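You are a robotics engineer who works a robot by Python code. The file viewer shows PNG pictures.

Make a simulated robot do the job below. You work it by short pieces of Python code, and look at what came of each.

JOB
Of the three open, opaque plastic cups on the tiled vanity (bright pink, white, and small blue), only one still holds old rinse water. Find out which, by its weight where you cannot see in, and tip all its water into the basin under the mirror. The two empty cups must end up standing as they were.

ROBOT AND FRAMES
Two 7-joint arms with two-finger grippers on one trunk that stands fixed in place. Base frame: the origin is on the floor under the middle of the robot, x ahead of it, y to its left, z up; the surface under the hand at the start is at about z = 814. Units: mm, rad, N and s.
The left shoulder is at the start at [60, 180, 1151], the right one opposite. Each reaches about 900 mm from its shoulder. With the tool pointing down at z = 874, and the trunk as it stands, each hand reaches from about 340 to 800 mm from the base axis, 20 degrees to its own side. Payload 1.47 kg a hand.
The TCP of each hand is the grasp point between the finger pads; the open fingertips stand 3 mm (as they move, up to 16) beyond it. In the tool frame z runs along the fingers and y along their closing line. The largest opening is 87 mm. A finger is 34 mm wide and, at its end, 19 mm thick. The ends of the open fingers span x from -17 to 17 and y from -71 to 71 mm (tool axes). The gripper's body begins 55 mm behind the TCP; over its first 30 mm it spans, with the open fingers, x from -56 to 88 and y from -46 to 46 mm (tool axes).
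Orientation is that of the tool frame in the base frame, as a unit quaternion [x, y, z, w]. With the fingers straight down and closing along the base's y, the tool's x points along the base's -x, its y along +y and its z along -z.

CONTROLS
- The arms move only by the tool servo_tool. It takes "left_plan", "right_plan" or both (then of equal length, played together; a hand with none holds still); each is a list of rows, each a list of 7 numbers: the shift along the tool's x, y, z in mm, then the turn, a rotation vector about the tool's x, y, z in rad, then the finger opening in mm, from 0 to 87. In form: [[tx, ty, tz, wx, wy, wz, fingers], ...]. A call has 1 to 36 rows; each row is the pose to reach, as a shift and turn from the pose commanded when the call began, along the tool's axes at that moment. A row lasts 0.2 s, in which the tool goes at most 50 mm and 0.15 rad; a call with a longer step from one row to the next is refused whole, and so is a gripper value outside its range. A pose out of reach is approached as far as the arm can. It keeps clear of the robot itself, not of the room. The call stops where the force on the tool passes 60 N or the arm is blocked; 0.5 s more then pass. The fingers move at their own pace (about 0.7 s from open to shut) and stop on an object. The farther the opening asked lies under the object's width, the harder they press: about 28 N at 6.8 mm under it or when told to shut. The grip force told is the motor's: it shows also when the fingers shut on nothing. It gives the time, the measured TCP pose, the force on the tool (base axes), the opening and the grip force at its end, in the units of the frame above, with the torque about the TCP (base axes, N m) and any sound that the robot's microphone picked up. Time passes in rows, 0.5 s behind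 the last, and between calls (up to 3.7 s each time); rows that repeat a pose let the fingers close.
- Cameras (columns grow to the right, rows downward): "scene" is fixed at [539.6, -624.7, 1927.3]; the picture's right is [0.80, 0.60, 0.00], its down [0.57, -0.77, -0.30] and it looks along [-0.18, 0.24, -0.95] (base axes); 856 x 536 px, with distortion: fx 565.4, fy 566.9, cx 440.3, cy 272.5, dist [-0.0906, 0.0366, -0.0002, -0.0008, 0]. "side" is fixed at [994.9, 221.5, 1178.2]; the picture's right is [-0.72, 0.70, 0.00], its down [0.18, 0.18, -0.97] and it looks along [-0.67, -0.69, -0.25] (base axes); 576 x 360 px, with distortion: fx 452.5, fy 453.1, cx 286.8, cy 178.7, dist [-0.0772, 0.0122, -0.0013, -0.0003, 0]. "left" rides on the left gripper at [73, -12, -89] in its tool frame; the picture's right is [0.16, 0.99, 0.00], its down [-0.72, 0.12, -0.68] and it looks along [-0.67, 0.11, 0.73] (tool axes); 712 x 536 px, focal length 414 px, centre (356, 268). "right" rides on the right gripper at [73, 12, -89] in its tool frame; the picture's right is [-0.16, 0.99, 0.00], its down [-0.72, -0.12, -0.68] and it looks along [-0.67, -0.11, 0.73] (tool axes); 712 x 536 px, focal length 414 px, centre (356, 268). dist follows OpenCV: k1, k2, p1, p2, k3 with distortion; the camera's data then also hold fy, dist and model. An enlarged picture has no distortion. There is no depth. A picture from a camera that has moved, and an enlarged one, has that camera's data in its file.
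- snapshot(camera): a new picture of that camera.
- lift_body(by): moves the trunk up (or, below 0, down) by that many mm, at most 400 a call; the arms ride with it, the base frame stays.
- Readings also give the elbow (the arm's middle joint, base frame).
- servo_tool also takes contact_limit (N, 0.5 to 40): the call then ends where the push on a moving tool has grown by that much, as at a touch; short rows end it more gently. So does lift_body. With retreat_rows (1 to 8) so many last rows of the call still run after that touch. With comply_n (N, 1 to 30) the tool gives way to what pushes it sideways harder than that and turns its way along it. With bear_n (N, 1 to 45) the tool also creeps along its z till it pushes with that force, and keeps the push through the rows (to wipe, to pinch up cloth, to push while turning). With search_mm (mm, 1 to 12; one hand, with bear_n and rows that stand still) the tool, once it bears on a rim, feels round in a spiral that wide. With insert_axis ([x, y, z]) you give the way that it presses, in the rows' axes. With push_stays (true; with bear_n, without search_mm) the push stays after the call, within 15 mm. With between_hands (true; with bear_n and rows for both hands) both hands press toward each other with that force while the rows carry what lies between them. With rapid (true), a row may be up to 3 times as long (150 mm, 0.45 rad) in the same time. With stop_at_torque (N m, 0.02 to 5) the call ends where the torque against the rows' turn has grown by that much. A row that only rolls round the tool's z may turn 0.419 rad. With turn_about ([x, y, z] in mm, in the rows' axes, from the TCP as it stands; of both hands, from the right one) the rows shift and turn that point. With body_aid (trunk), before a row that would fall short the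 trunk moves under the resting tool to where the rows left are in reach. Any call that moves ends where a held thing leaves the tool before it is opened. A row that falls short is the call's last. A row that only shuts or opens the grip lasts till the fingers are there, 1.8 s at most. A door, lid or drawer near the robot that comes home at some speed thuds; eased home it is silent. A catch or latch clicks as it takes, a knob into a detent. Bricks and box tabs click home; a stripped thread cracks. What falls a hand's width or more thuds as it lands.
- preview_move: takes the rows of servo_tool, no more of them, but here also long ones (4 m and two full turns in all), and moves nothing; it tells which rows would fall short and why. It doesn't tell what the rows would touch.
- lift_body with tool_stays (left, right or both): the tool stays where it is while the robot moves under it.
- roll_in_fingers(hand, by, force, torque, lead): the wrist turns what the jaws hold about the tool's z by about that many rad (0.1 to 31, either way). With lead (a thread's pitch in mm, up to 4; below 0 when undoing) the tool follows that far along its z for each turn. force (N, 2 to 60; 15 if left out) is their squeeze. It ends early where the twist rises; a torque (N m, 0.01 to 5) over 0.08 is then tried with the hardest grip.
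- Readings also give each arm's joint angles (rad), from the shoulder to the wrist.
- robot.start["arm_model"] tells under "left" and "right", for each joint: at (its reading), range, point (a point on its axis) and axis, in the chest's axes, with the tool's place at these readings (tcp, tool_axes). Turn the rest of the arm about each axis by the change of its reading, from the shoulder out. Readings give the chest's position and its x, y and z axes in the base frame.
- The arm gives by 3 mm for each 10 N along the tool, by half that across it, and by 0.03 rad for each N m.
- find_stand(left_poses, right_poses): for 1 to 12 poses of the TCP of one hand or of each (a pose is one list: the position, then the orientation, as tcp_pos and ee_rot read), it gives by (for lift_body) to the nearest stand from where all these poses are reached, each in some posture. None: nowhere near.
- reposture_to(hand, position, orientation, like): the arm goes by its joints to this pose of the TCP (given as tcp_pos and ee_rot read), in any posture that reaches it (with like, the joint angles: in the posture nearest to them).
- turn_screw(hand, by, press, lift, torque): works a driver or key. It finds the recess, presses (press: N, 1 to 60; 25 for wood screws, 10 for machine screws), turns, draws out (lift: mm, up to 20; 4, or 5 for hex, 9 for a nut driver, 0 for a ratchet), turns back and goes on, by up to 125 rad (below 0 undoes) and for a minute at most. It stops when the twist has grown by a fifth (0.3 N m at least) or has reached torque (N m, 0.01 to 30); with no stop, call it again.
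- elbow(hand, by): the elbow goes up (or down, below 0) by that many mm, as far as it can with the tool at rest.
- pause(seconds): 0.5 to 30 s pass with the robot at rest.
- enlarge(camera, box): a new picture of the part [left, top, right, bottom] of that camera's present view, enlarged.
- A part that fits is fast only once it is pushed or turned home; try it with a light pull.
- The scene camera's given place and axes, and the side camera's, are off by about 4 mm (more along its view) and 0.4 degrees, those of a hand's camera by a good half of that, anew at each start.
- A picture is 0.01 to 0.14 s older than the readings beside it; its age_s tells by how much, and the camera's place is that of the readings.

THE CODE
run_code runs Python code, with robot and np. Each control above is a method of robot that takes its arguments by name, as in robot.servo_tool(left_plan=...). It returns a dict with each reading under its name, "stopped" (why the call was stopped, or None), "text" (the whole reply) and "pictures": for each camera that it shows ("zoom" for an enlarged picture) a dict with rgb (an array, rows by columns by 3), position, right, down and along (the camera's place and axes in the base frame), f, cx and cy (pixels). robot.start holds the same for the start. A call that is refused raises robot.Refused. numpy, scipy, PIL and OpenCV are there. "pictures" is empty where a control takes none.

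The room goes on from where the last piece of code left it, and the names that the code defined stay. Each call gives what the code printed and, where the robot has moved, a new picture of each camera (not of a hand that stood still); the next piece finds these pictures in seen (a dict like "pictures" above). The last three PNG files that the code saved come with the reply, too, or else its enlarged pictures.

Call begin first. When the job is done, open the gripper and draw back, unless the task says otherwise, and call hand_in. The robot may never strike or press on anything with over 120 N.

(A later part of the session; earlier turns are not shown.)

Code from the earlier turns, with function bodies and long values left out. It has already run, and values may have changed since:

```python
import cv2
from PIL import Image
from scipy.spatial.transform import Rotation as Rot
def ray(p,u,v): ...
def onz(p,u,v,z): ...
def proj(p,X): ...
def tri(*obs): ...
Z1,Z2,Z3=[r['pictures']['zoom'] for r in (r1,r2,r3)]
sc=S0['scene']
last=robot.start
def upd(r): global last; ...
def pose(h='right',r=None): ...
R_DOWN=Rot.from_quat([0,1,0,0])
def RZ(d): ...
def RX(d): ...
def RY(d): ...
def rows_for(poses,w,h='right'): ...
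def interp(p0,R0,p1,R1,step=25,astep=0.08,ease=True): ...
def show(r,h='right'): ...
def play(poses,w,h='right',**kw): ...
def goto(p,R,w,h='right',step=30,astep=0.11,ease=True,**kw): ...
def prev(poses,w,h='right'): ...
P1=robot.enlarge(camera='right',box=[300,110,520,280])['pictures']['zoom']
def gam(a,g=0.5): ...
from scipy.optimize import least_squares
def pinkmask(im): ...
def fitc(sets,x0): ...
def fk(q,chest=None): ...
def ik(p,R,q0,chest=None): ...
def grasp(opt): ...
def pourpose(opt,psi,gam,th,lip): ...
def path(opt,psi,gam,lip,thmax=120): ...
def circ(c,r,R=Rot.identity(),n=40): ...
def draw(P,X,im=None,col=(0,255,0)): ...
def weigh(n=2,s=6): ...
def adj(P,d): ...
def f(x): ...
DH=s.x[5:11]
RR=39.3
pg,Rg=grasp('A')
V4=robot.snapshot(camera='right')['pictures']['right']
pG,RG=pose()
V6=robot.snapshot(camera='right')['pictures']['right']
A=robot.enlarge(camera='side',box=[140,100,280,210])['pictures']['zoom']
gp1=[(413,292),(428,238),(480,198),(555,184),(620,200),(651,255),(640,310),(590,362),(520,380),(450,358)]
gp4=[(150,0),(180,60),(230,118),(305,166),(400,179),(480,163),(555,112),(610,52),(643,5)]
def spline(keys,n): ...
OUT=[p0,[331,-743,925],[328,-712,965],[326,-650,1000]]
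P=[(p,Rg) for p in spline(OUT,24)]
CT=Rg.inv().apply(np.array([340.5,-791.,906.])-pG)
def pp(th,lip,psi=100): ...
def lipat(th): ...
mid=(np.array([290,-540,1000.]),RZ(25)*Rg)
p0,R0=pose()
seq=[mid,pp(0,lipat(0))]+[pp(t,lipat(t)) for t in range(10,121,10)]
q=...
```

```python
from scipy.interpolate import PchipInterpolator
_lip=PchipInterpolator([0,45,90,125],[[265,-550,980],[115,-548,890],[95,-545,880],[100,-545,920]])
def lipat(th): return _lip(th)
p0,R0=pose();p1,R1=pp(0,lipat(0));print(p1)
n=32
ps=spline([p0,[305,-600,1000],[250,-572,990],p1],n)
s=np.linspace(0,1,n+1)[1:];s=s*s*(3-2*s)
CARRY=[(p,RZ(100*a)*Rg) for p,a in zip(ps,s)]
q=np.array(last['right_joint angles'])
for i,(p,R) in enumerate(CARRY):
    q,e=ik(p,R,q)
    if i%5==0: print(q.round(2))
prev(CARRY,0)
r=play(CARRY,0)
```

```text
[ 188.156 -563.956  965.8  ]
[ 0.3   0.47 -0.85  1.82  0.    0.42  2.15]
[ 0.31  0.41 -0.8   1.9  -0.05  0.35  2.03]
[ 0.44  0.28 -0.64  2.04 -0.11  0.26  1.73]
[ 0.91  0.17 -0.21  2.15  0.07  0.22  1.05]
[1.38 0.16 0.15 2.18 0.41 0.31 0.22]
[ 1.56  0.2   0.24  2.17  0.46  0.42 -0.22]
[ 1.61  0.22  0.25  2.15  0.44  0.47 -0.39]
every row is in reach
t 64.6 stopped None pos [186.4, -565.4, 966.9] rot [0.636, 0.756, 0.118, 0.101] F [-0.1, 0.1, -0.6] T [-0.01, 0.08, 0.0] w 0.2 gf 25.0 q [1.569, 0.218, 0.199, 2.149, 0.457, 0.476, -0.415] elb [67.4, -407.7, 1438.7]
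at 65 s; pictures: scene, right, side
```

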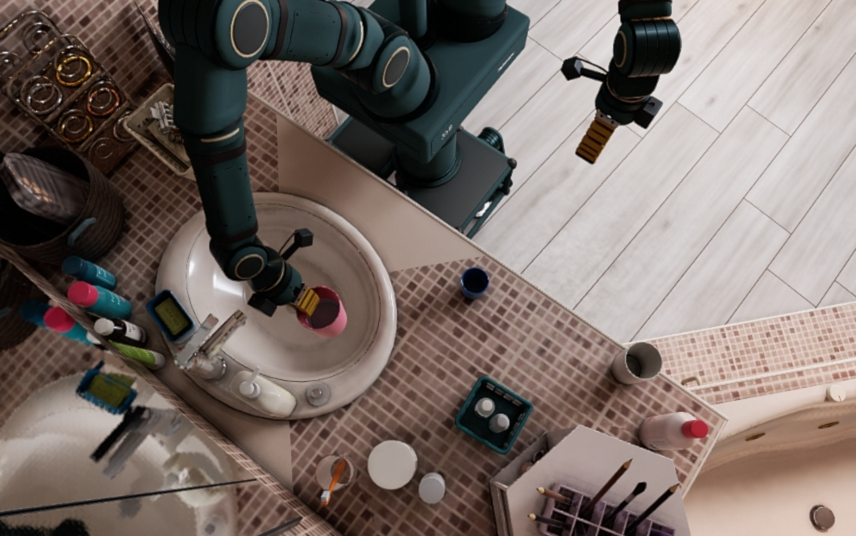

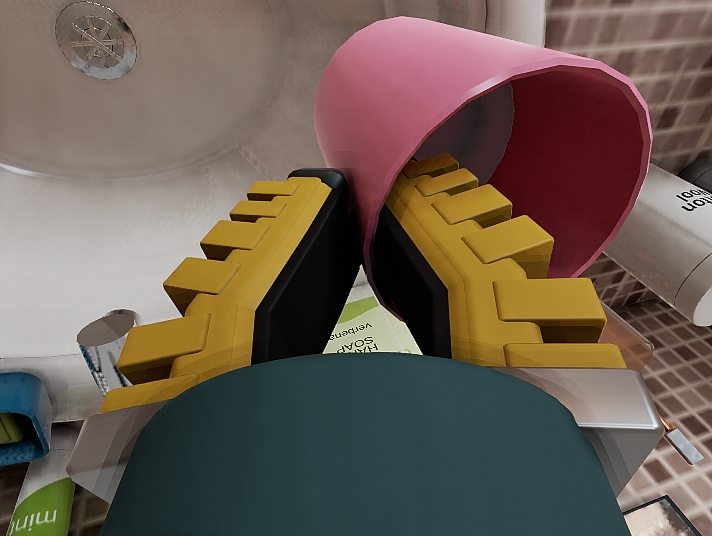

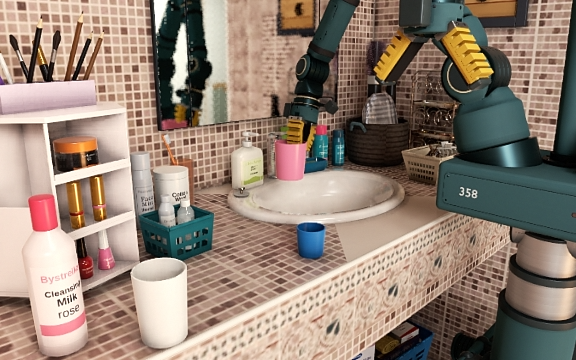

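```python
print('drain',tri((adj(seen['right'],DH),96,40),(sc,296,302)))
def tilt(a,b,n):
    s=np.linspace(0,1,n+1)[1:];s=s*s*(3-2*s)
    return [pp(t,lipat(t)) for t in a+(b-a)*s]
prev([pp(t,lipat(t)) for t in range(10,121,10)],0)
r=play(tilt(0,42,22),0)
```

```text
drain (array([  85.343, -561.602,  696.764]), [1.5, 1.5])
every row is in reach
t 69.2 stopped None pos [52.6, -560.2, 935.2] rot [0.628, 0.751, -0.156, -0.135] F [-0.6, 0.3, -2.2] T [-0.02, 0.02, -0.01] w 0.2 gf 24.9 q [0.785, 0.353, -0.679, 2.232, -0.733, 0.391, 0.721] elb [153.2, -408.9, 1420.5]
at 69 s; pictures: scene, right, side
```

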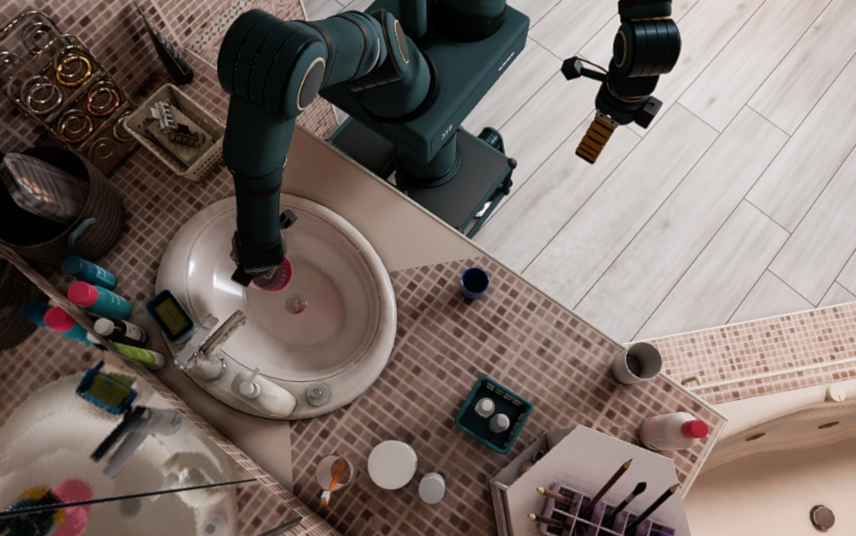

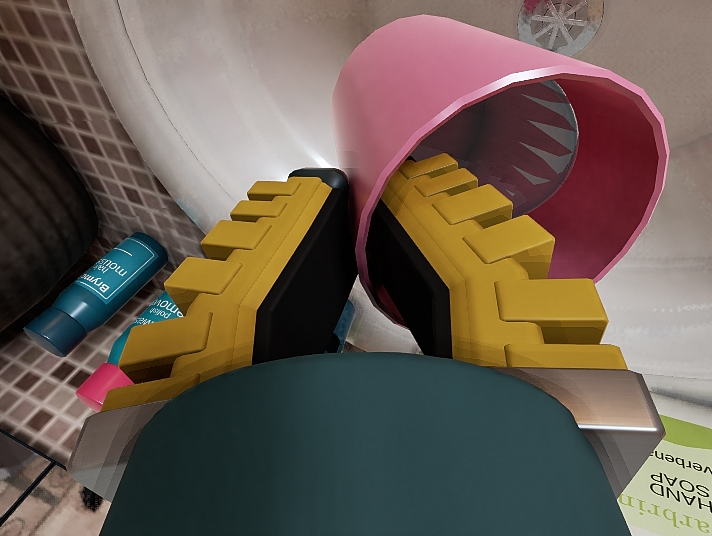

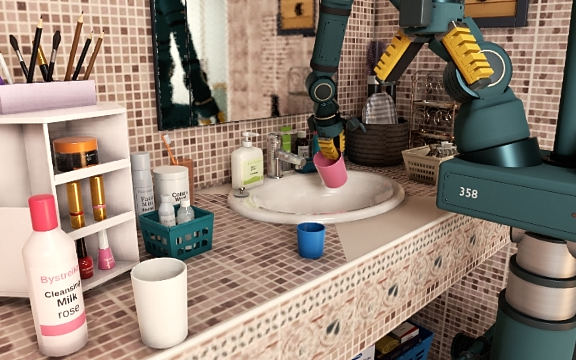

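```python
r=play(tilt(42,78,30),0)
Vp1=robot.snapshot(camera='right')['pictures']['right']
A=robot.enlarge(camera='side',box=[240,100,420,220])['pictures']['zoom']
print(weigh(1,2))
```

```text
t 75.4 stopped None pos [65.7, -549.6, 952.7] rot [0.556, 0.664, -0.384, -0.32] F [-0.8, -0.5, -0.9] T [-0.02, -0.05, 0.03] w 0.2 gf 24.8 q [0.41, 0.684, -0.871, 2.171, -0.948, 0.817, 1.21] elb [279.7, -390.9, 1358.1]
mean F [[0.07, -0.06, -1.61]]
[ 0.07 -0.06 -1.61]
at 78 s; pictures: scene, right, side, 075_zoom.png
```

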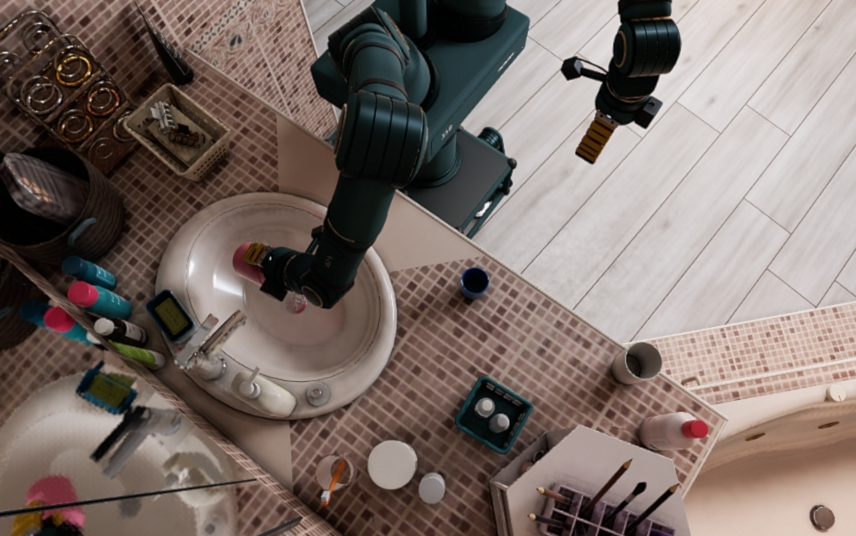

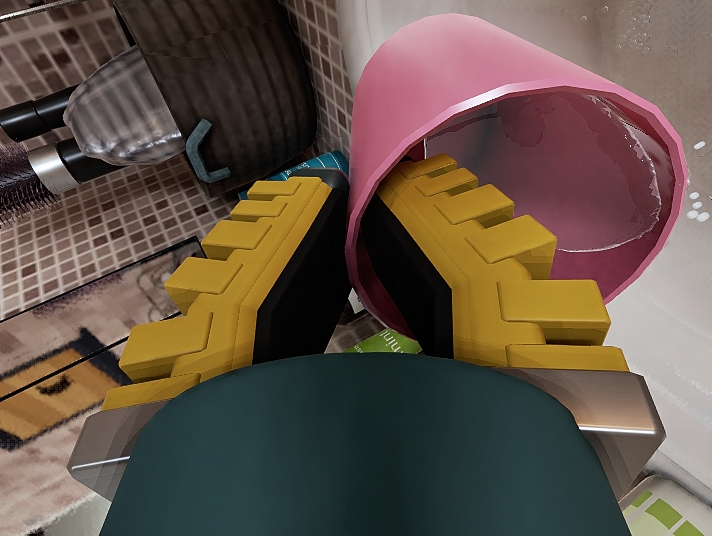

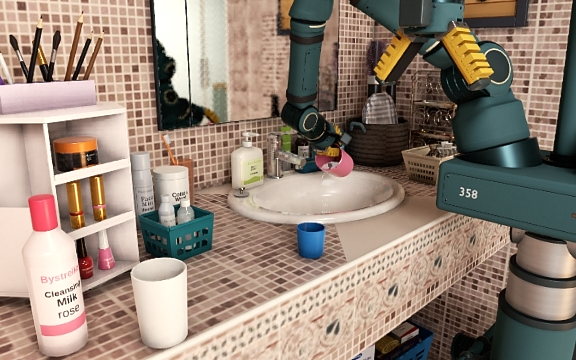

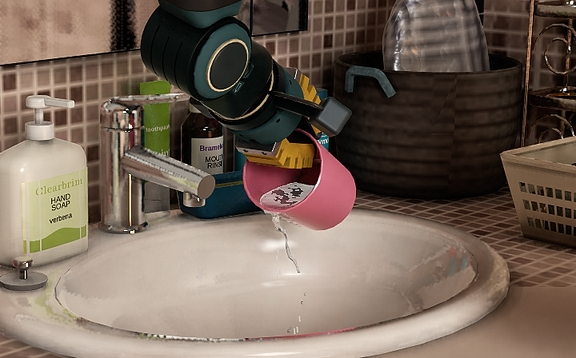

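```python
_lip=PchipInterpolator([0,45,90,110,140],[[265,-550,980],[115,-548,890],[95,-545,880],[97,-545,895],[105,-545,965]])
for t in (78,90,100,110,120,130,138):
    p,R=pp(t,lipat(t));print(t,p.round(),(p+R.apply([0,0,-192])).round())
prev([pp(t,lipat(t)) for t in (90,100,110,120,130,138)],0)
r=play(tilt(78,108,34),0)
A=robot.enlarge(camera='side',box=[240,100,420,220])['pictures']['zoom']
print(weigh(1,3))
```

```text
78 [  67. -551.  954.] [ 231. -522. 1050.]
90 [  81. -548.  958.] [ 261. -516. 1017.]
100 [  95. -545.  964.] [ 283. -512.  991.]
110 [ 110. -543.  973.] [ 299. -510.  967.]
120 [ 125. -541.  985.] [ 310. -508.  946.]
130 [ 140. -539. 1004.] [ 316. -508.  932.]
138 [ 152. -537. 1021.] [ 316. -508.  925.]
every row is in reach
t 85.8 stopped None pos [107.9, -545.2, 972.5] rot [-0.452, -0.542, 0.542, 0.456] F [0.6, 0.9, -0.8] T [0.02, -0.03, 0.0] w 0.2 gf 24.7 q [0.332, 1.0, -0.869, 1.991, -0.841, 1.257, 1.229] elb [352.1, -364.1, 1272.9]
mean F [[-0.02, -0.13, -0.98]]
[-0.02 -0.13 -0.98]
at 89 s; pictures: scene, right, side, 080_zoom.png
```

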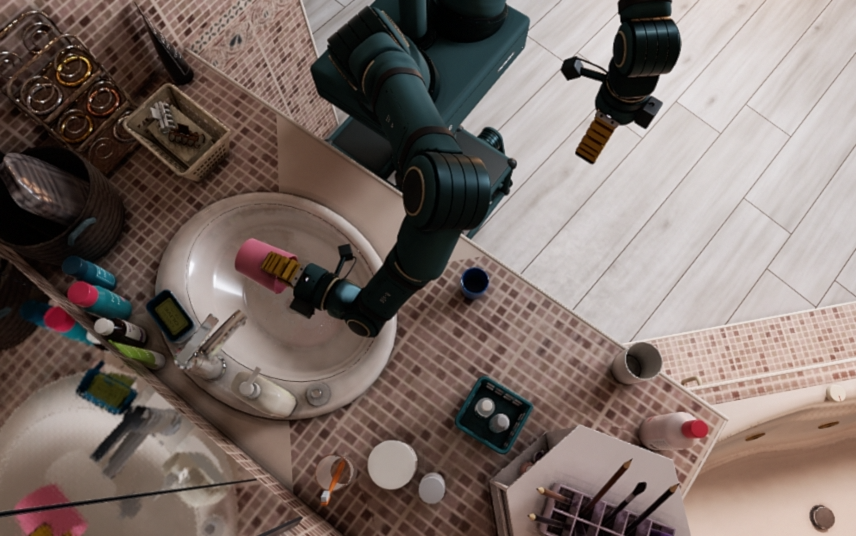

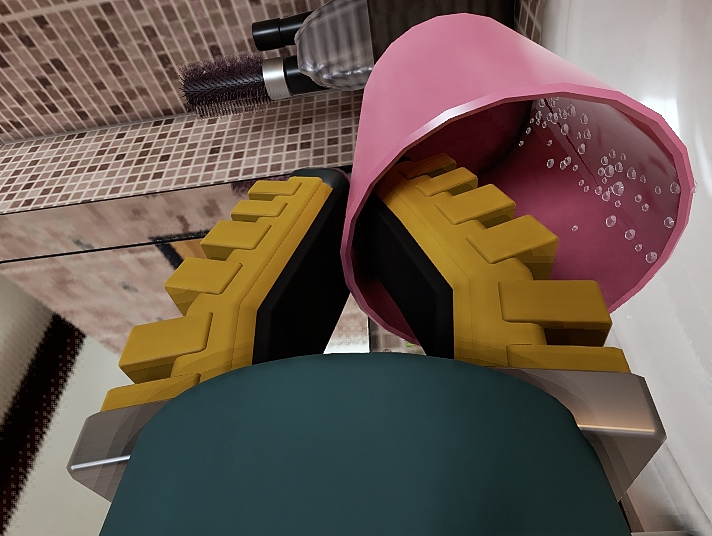

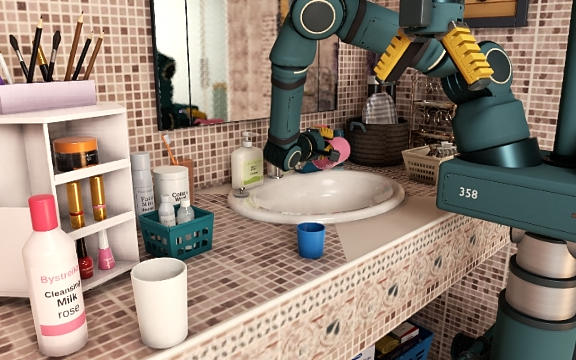

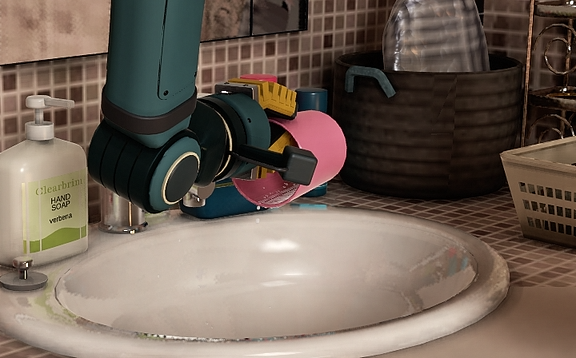

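```python
r=play(tilt(108,138,20),0)
print(weigh(2,4))
A=robot.enlarge(camera='side',box=[240,100,420,220])['pictures']['zoom']
Pe=robot.enlarge(camera='right',box=[330,0,712,350])['pictures']['zoom']
```

```text
t 93.3 stopped None pos [152.6, -534.6, 1019.8] rot [-0.323, -0.384, 0.664, 0.555] F [-0.6, -0.9, -1.1] T [0.02, -0.04, -0.01] w 0.2 gf 25.0 q [0.284, 1.206, -0.934, 1.89, -0.859, 1.665, 1.176] elb [385.0, -334.1, 1209.6]
mean F [[0.04, 0.0, -0.82], [-0.05, 0.06, -0.87]]
[-0.005  0.03  -0.845]
at 101 s; pictures: scene, right, side, 086_zoom.png, 087_zoom.png
```

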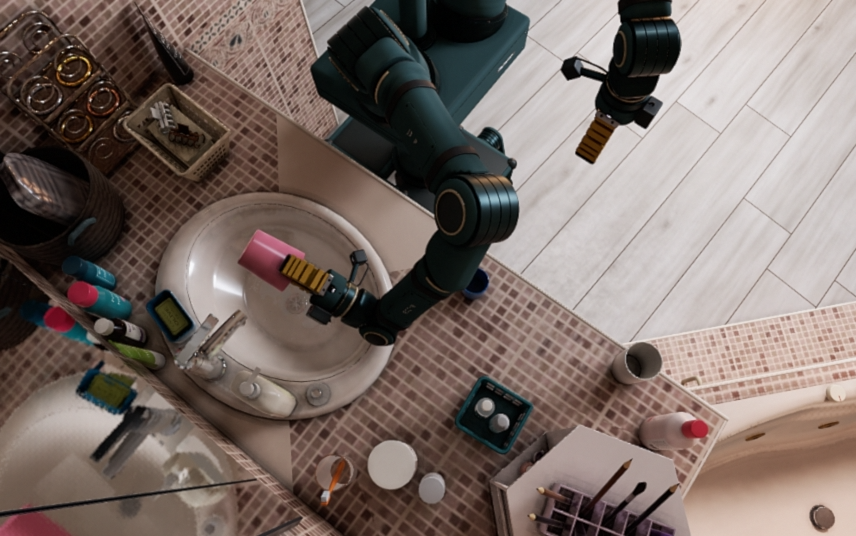

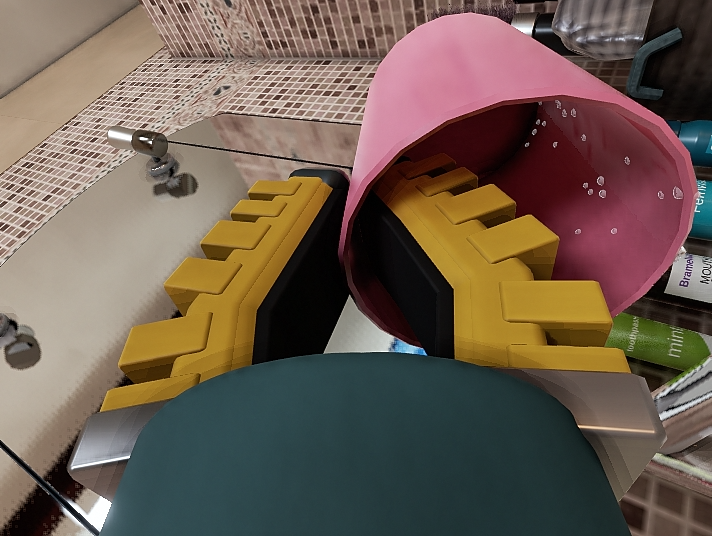

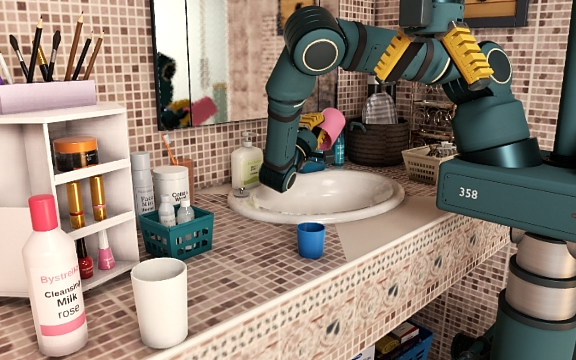

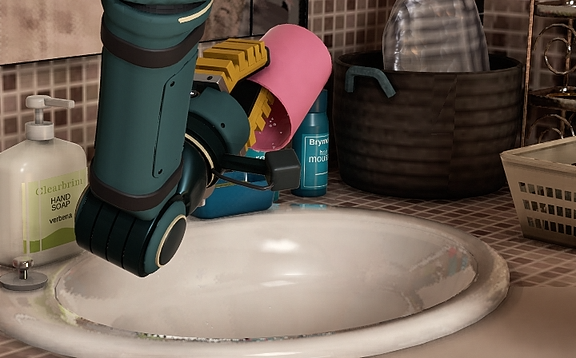

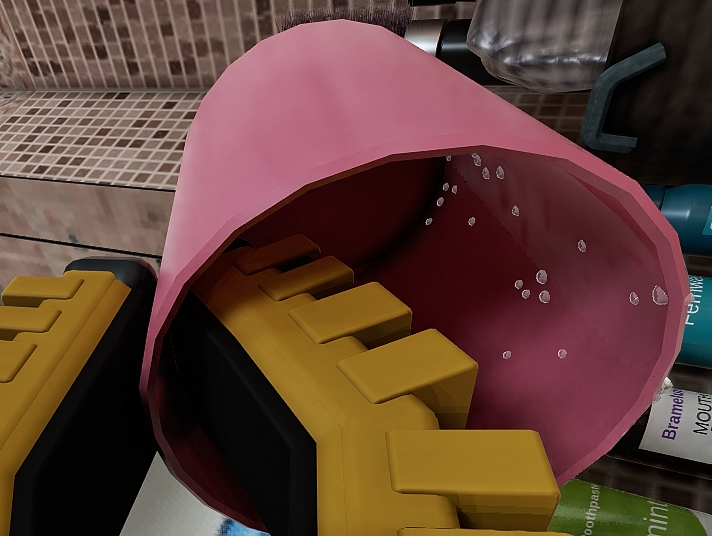

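```python
print(weigh(1,10))
Pe=robot.enlarge(camera='right',box=[330,0,712,350])['pictures']['zoom']
Image.fromarray(Pe['rgb']).save('pe.png')
_lip=PchipInterpolator([20,60,100,138],[[230,-555,985],[145,-548,950],[108,-545,940],list(lipat(138))])
P=tilt(138,22,34)
prev(P,0)
r=play(P,0)
print(weigh(1,4))
V7=robot.snapshot(camera='right')['pictures']['right']
A7=robot.enlarge(camera='side',box=[240,100,360,200])['pictures']['zoom']
Image.fromarray(A7['rgb']).save('a7.png')
```

```text
mean F [[0.06, 0.07, -0.97]]
[ 0.06  0.07 -0.97]
every row is in reach
t 118.4 stopped None pos [146.4, -570.3, 999.4] rot [0.645, 0.763, -0.029, -0.022] F [0.3, -0.1, -0.5] T [-0.03, 0.03, 0.03] w 0.2 gf 24.9 q [0.679, 0.148, -0.66, 2.143, -0.131, 0.55, 0.197] elb [111.8, -366.4, 1460.5]
mean F [[0.0, 0.0, -0.88]]
[ 0.    0.   -0.88]
at 122 s; pictures: scene, right, side, pe.png, a7.png
```

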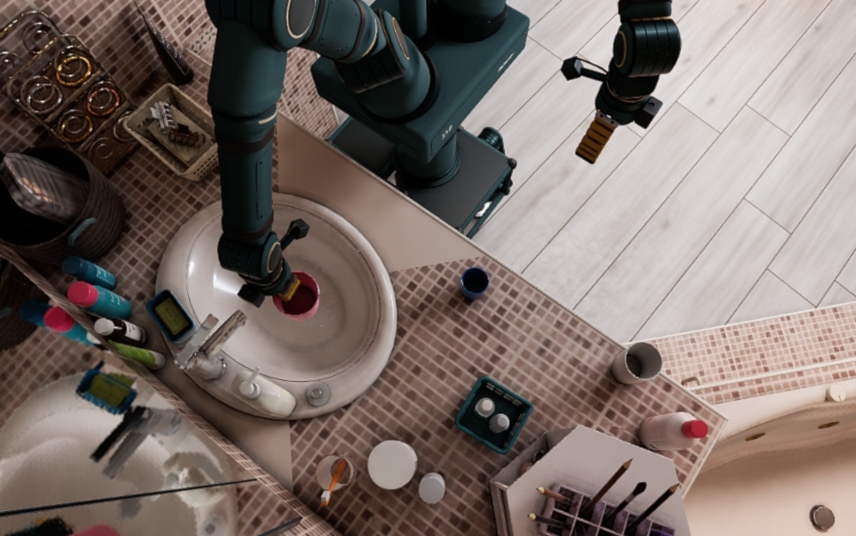

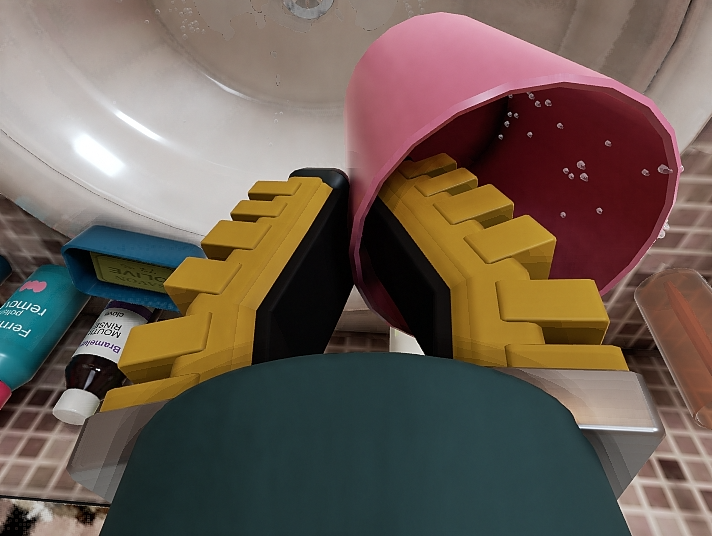

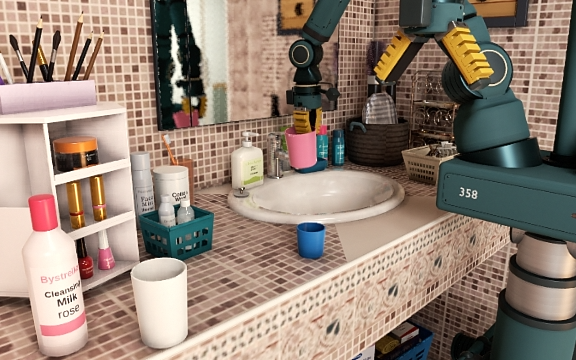

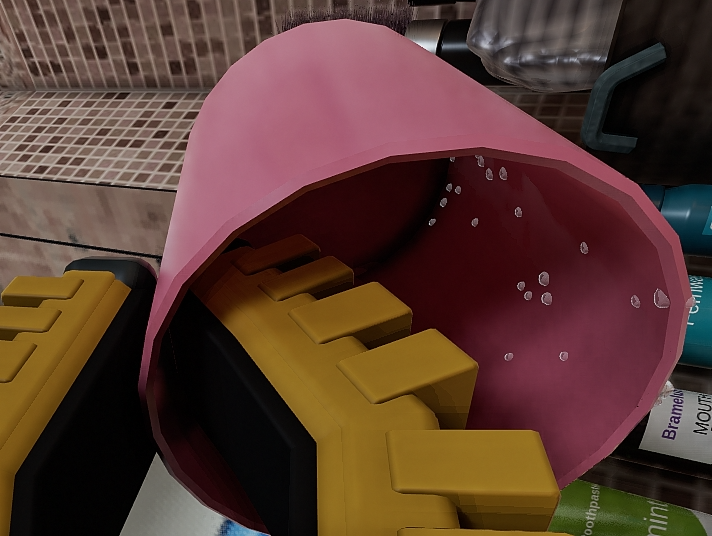

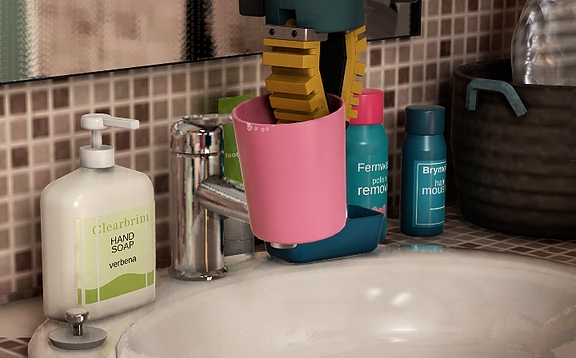

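```python
import os;print(sorted(os.listdir('.'))[-70:])
def cupcontour(im):
    h=cv2.cvtColor(im,cv2.COLOR_RGB2HSV).astype(int)
    m=((h[...,0]>160)|(h[...,0]<2))&(h[...,1]>60)&(h[...,2]>45)
    m[:,:305]=0;m[350:]=0
    m=cv2.morphologyEx(m.astype(np.uint8),cv2.MORPH_OPEN,np.ones((3,3)))
    n,l,st,_=cv2.connectedComponentsWithStats(m);m=(l==1+np.argmax(st[1:,4])).astype(np.uint8)
    c=max(cv2.findContours(m,cv2.RETR_EXTERNAL,cv2.CHAIN_APPROX_NONE)[0],key=len)[:,0]
    hull=cv2.convexHull(c)
    c=np.array([p for p in c if abs(cv2.pointPolygonTest(hull,(float(p[0]),float(p[1])),True))<2.0])
    return c[(c[:,1]<150)|((c[:,0]>615)&(c[:,1]<270))][::4]
CAM=dict(position=np.array([73,12,-89.]),right=np.array([-0.1587,0.9873,0]),down=np.array([-0.7233,-0.1163,-0.6807]),along=np.array([-0.6721,-0.108,0.7325]),f=414.,cx=356.,cy=268.)
CAMA=adj(CAM,DH)
def cupmodel(x,dims):
    Rc=Rg.inv()*Rot.from_euler('xy',x[3:5],degrees=True)   # cup axes in tool frame
    c=x[:3];r,h,rf=dims
    return c,Rc,circ(c,r,Rc,60),circ(c+Rc.apply([0,0,-h]),rf,Rc,60)
def cupres(x,dims,pts,rim=None):
    c,Rc,A,B=cupmodel(x,dims)
    hull=cv2.convexHull(proj(CAMA,np.vstack([A,B])).astype(np.float32))
    e=[cv2.pointPolygonTest(hull,(float(u),float(v)),True) for u,v in pts]
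    return np.array(e)
def cupfit(im,dims,x0=None):
    pts=cupcontour(im)
    def f(x):
        c,Rc,A,B=cupmodel(x,dims)
        pin=c+Rc.apply(PIN)
        return np.r_[cupres(x,dims,pts),(pin-[PINT[0],PINT[1],PINT[2]])*2]
    s=least_squares(f,np.r_[CT,0,0] if x0 is None else x0,diff_step=None,x_scale=1,jac=lambda x:np.stack([(f(x+d*.05)-f(x-d*.05))/.1 for d in np.eye(5)],1),loss='soft_l1')
    c,Rc,A,B=cupmodel(s.x,dims)
    o=draw(CAMA,np.vstack([A,B]),im.copy())
    return s.x,np.sqrt(np.mean(s.fun**2)),o
PINT=np.array([0,0,7.]);PIN=Rg.apply(PINT-CT);print(CT,PIN)
dims=(38.8,91,33)
x7,e,o=cupfit(V7['rgb'],dims);print(x7,e)
x5,e,o5=cupfit(V6['rgb'],dims);print(x5,e)
Image.fromarray(np.hstack([o,o5])).save('fit.png')
```

```text
['.link', '.mark', '.new', '.shown', 'a.png', 'a7.png', 'b1.png', 'bs.png', 'fing.png', 'now.json', 'p1.png', 'p2.png', 'p3.png', 'pe.png', 'pics', 'printed.txt', 'v4.png', 'v5.png', 'w1.png']
[ 0.4   41.289 -1.515] [ -0.4    36.637 -20.857]
[ -1.091  38.012  -8.338 -11.95    0.443] 0.7119744718578841
[ 0.269 38.453 -3.171 -2.268 -0.096] 2.0023655413456605
at 122 s; pictures: fit.png
```

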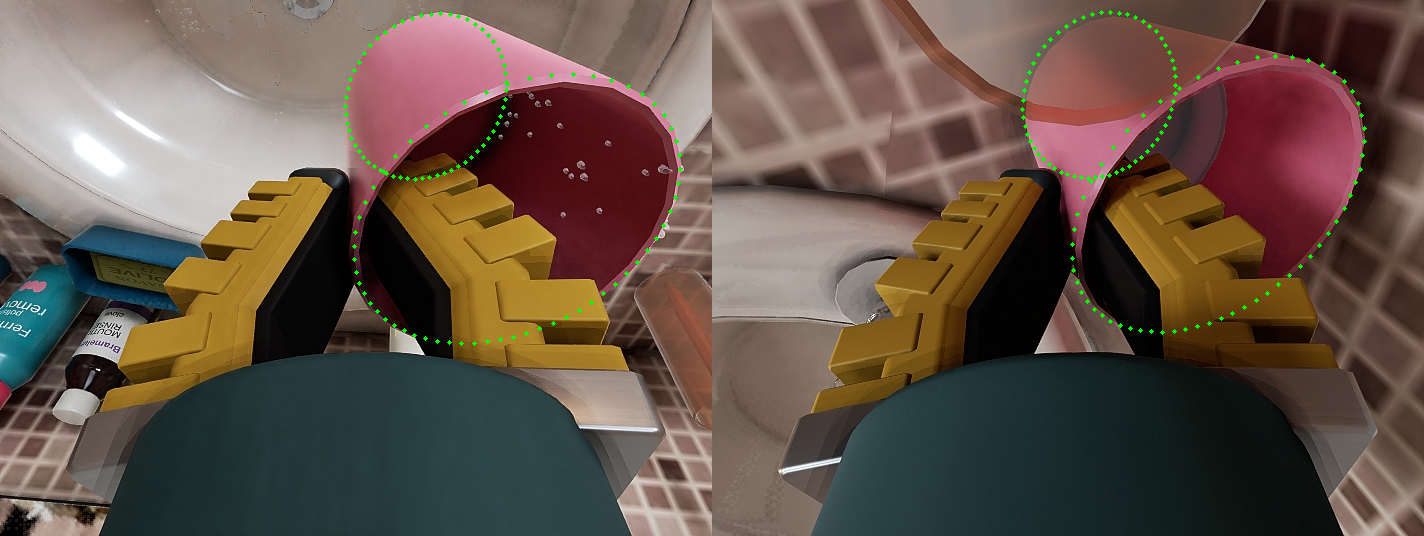

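```python
p0,R0=pose()
n=30
ps=spline([p0,[240,-572,1000],[305,-600,1002],[326,-650,1003]],n)
s=np.linspace(0,1,n+1)[1:];s=s*s*(3-2*s)
P=[(p,RZ(100+(8-100)*a)*RX(22+(11-22)*min(1,2*a))*Rg) for p,a in zip(ps,s)]
prev(P,0)
r=play(P,0)
r=upd(robot.pause(seconds=2))
def cupworld():
    V=robot.snapshot(camera='right')['pictures']['right']
    x,e,o=cupfit(V['rgb'],dims,x7);p,R=pose();c,Rc,A,B=cupmodel(x,dims)
    ax=(R*Rc).apply([0,0,1]);print('fit',x,round(e,2),'rim',p+R.apply(c),'axis',ax,'foot',p+R.apply(c)-91*ax)
    Image.fromarray(o).save('fit.png');return x
x8=cupworld()
A=robot.enlarge(camera='side',box=[170,90,290,200])['pictures']['zoom'];Image.fromarray(A['rgb']).save('a.png')
```

```text
every row is in reach
t 128.9 stopped None pos [326.3, -648.8, 1003.2] rot [0.996, 0.073, 0.002, 0.058] F [-0.5, 1.0, -1.3] T [0.03, 0.0, 0.01] w 0.2 gf 24.2 q [0.349, 0.522, -0.883, 1.691, 0.304, 0.682, 1.723] elb [237.3, -372.6, 1401.1]
fit [ -0.514  37.545  -7.626 -11.975   0.528] 0.84 rim [ 331.095 -684.757 1015.299] axis [0.01  0.015 1.   ] foot [ 330.21  -686.084  924.313]
at 131 s; pictures: scene, right, side, fit.png, a.png
```

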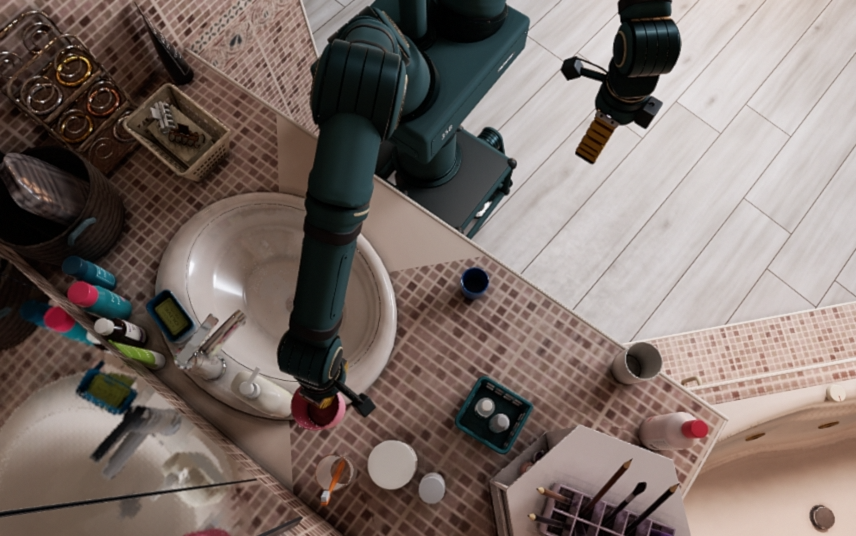

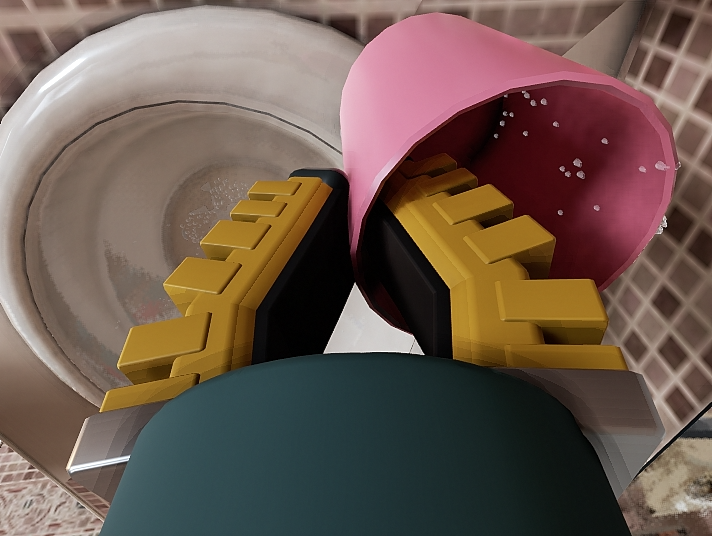

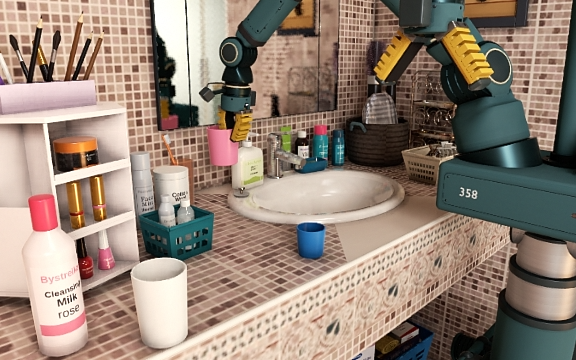

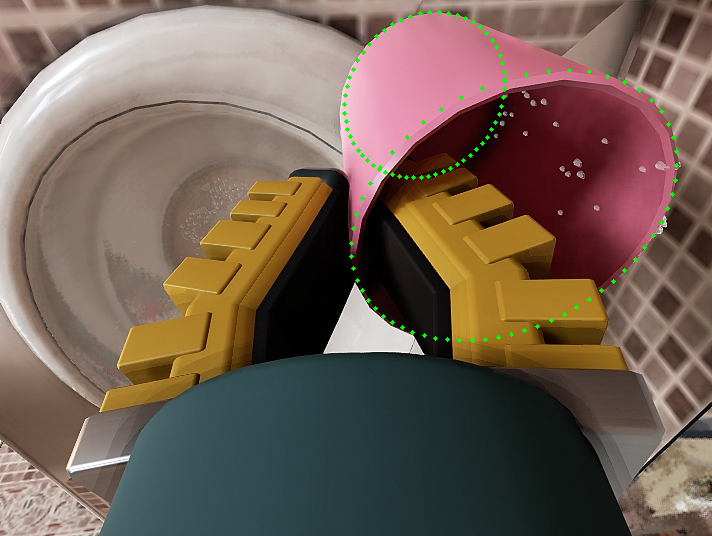

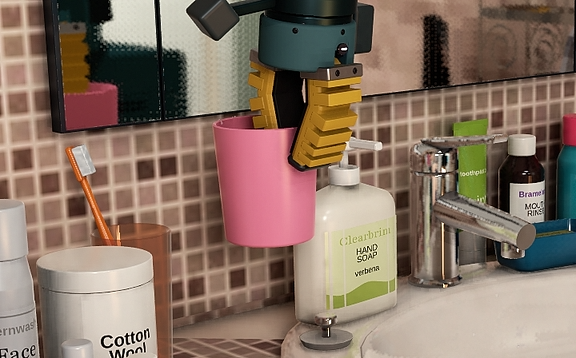

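```python
Rp=RZ(8)*RX(10.5)*Rg
p0,_=pose()
P=[(p,Rp) for p in spline([p0,[323,-705,967],[326,-737,930],[330.5,-746,906]],24)]
r=play(P,0,contact_limit=4)
A=robot.enlarge(camera='side',box=[140,100,280,210])['pictures']['zoom']
B=robot.enlarge(camera='scene',box=[220,380,400,520])['pictures']['zoom']
```

```text
t 137.6 stopped None pos [330.7, -745.1, 905.7] rot [0.995, 0.068, 0.008, 0.066] F [0.0, 0.0, -0.6] T [0.0, 0.0, 0.0] w 0.2 gf 24.8 q [0.707, 0.831, -0.703, 1.292, 0.476, 0.728, 1.6] elb [262.3, -452.6, 1289.7]
at 138 s; pictures: scene, right, side, 104_zoom.png, 105_zoom.png
```

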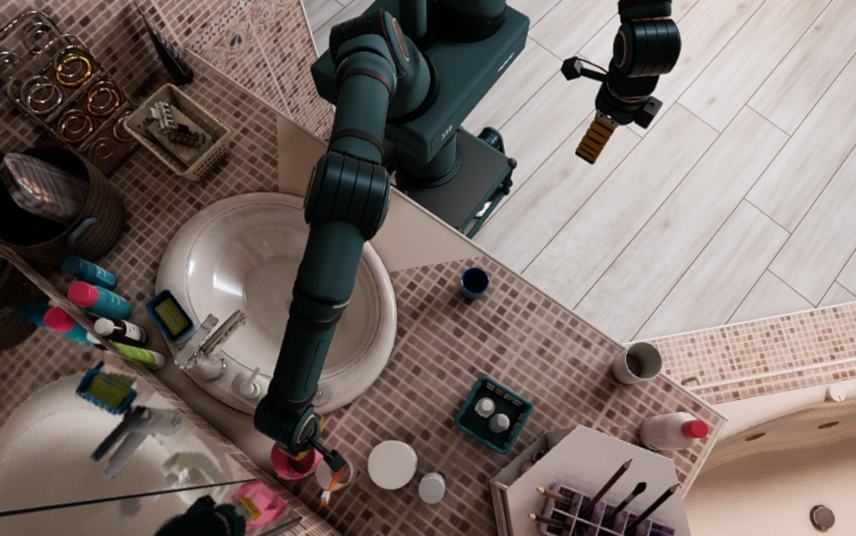

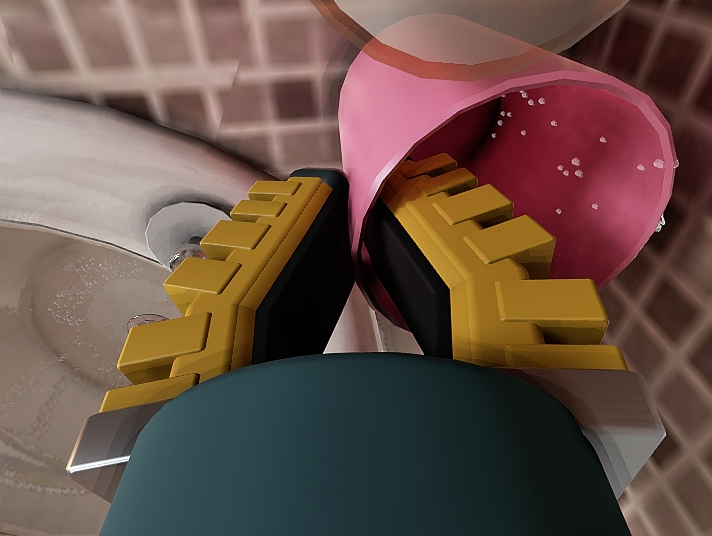

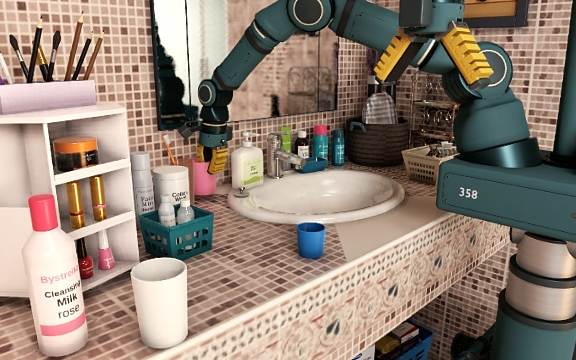

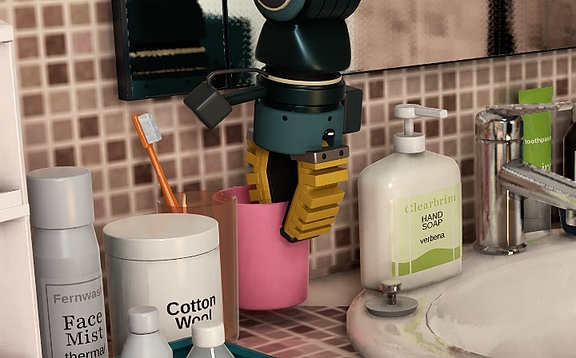

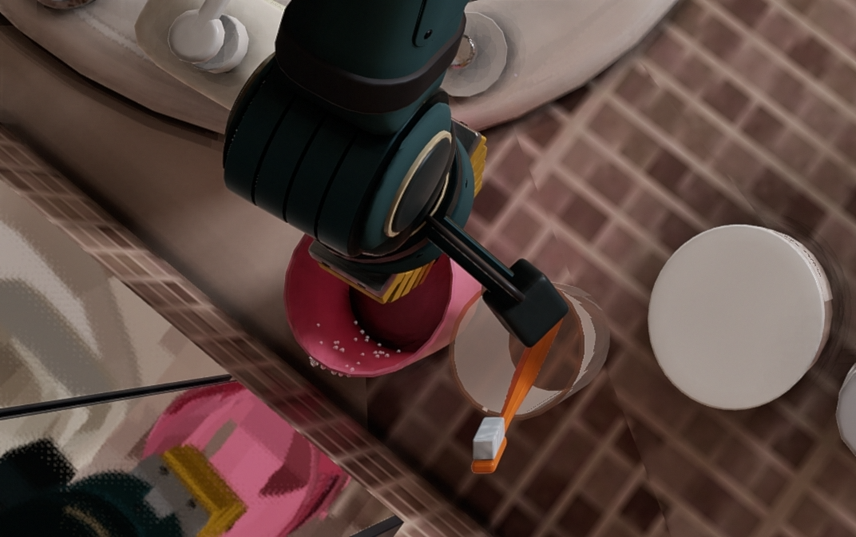

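```python
r=goto([332,-747,888],Rp,0,step=1.2,ease=False,contact_limit=2.5)
print(weigh(1,2));show(last)
A=robot.enlarge(camera='side',box=[140,100,280,210])['pictures']['zoom']
```

```text
t 141.1 stopped stopped in row 15 (right hand): the force on the tool changed by as much as was asked; the commanded pose now lies on the row's line, as far along as the tool got pos [332.4, -747.0, 891.7] rot [0.995, 0.069, 0.004, 0.068] F [0.3, -0.3, -0.1] T [0.05, -0.04, 0.0] w 0.2 gf 24.8 q [0.719, 0.866, -0.698, 1.267, 0.483, 0.719, 1.606] elb [267.1, -450.1, 1275.5]
mean F [[-0.15, 0.13, 0.12]]
[-0.15  0.13  0.12]
t 143.1 stopped None pos [332.4, -747.1, 891.8] rot [0.995, 0.069, 0.004, 0.068] F [-0.1, 0.1, -0.2] T [-0.02, 0.0, -0.01] w 0.2 gf 24.7 q [0.719, 0.866, -0.698, 1.267, 0.483, 0.719, 1.606] elb [267.1, -450.1, 1275.5]
at 143 s; pictures: scene, right, side, 109_zoom.png
```

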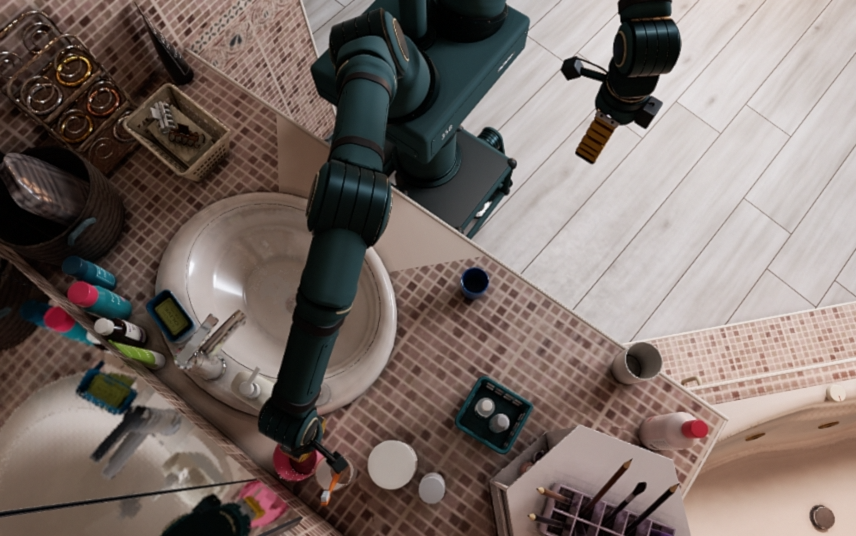

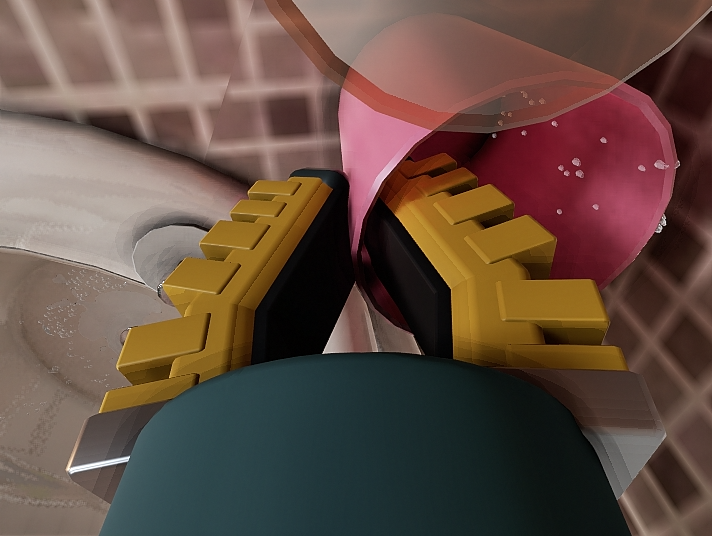

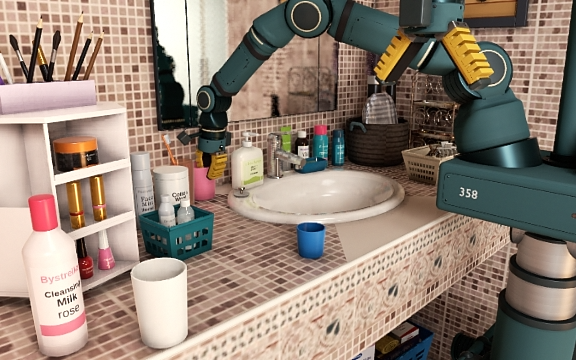

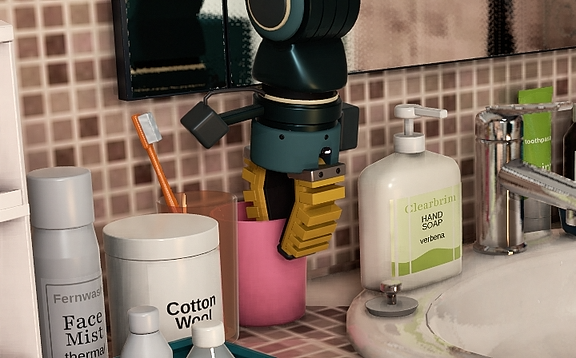

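```python
r=upd(robot.servo_tool(right_plan=[[0,0,0,0,0,0,w] for w in (4,8,12,17,22,28,28,28)]));show(r)
p0,R0=pose()
r=goto(p0+[0,1,55],R0,28,step=6,contact_limit=3)
A=robot.enlarge(camera='side',box=[140,100,280,210])['pictures']['zoom']
```

```text
t 145.3 stopped None pos [331.3, -746.7, 891.2] rot [0.996, 0.069, 0.003, 0.064] F [-0.6, 1.2, 0.0] T [0.02, 0.0, 0.03] w 30.1 gf 4.5 q [0.721, 0.867, -0.698, 1.262, 0.482, 0.728, 1.606] elb [267.4, -454.1, 1276.4]
t 148.4 stopped None pos [330.6, -746.6, 945.2] rot [0.996, 0.069, 0.002, 0.064] F [-0.1, 0.0, -0.9] T [0.02, -0.01, 0.02] w 30.1 gf 4.8 q [0.667, 0.775, -0.745, 1.286, 0.44, 0.799, 1.628] elb [260.5, -441.5, 1309.9]
at 148 s; pictures: scene, right, side, 113_zoom.png
```

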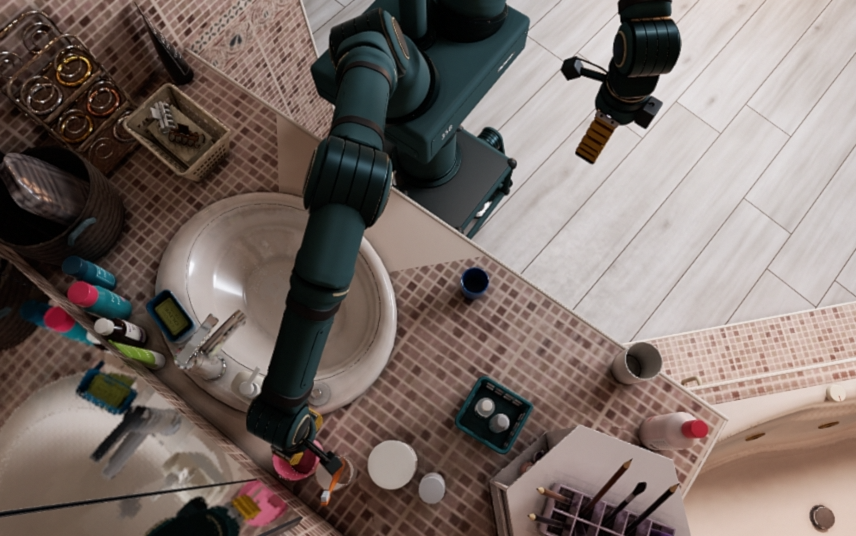

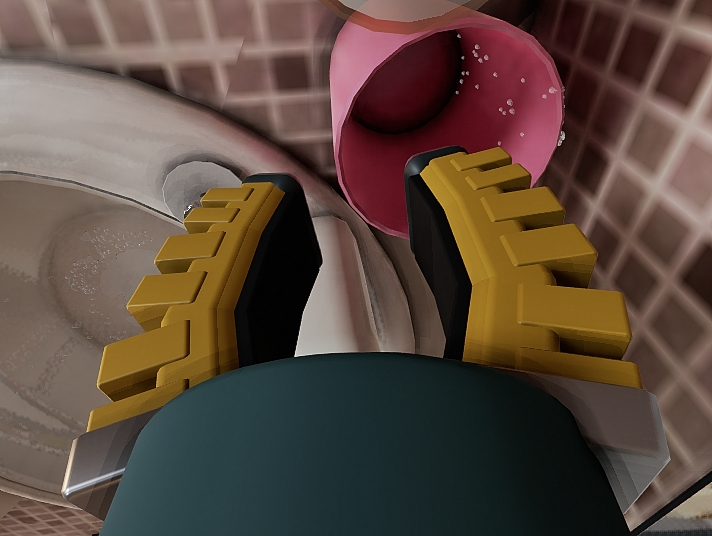

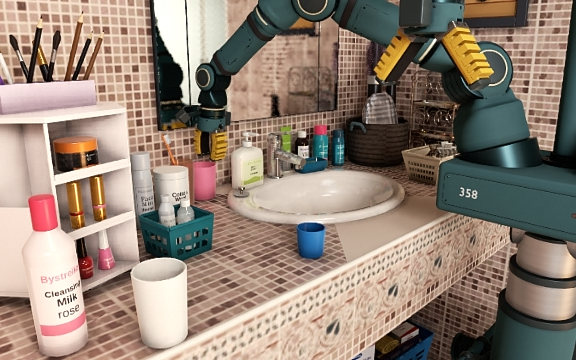

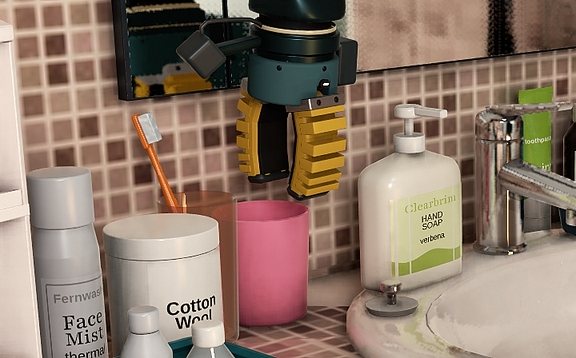

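```python
p0,R0=pose()
r=goto([335,-660,1060],R0,28)
r=goto([400,-480,1170],RZ(-110)*R_DOWN,87)
E=robot.snapshot(camera='scene')['pictures']['scene']
Ze=robot.enlarge(camera='scene',box=[240,400,460,536])['pictures']['zoom']
Be=robot.enlarge(camera='scene',box=[140,180,420,440])['pictures']['zoom']
Es=robot.snapshot(camera='side')['pictures']['side']
Image.fromarray(np.vstack([Z1['rgb'],Ze['rgb']])).save('cmp.png')
d=np.abs(E['rgb'].astype(int)-sc['rgb']).max(2).clip(0,85)*3
Image.fromarray(d.astype(np.uint8)).save('diff.png')
Image.fromarray(Be['rgb']).save('be.png')
```

```text
t 150.5 stopped None pos [335.4, -658.6, 1061.5] rot [0.996, 0.068, 0.003, 0.064] F [-0.7, -0.5, -1.0] T [-0.02, 0.02, 0.02] w 30.1 gf 5.2 q [0.267, 0.461, -0.955, 1.609, 0.229, 0.815, 1.796] elb [227.4, -362.4, 1418.6]
t 153.9 stopped None pos [400.2, -479.0, 1169.9] rot [0.819, 0.574, -0.003, 0.002] F [0.2, 0.0, 0.0] T [0.0, 0.0, -0.03] w 86.7 gf 0.1 q [-0.197, 0.113, -0.812, 1.773, -0.234, 1.098, 1.401] elb [132.3, -311.9, 1480.1]
at 154 s; pictures: scene, right, side, cmp.png, diff.png, be.png
```

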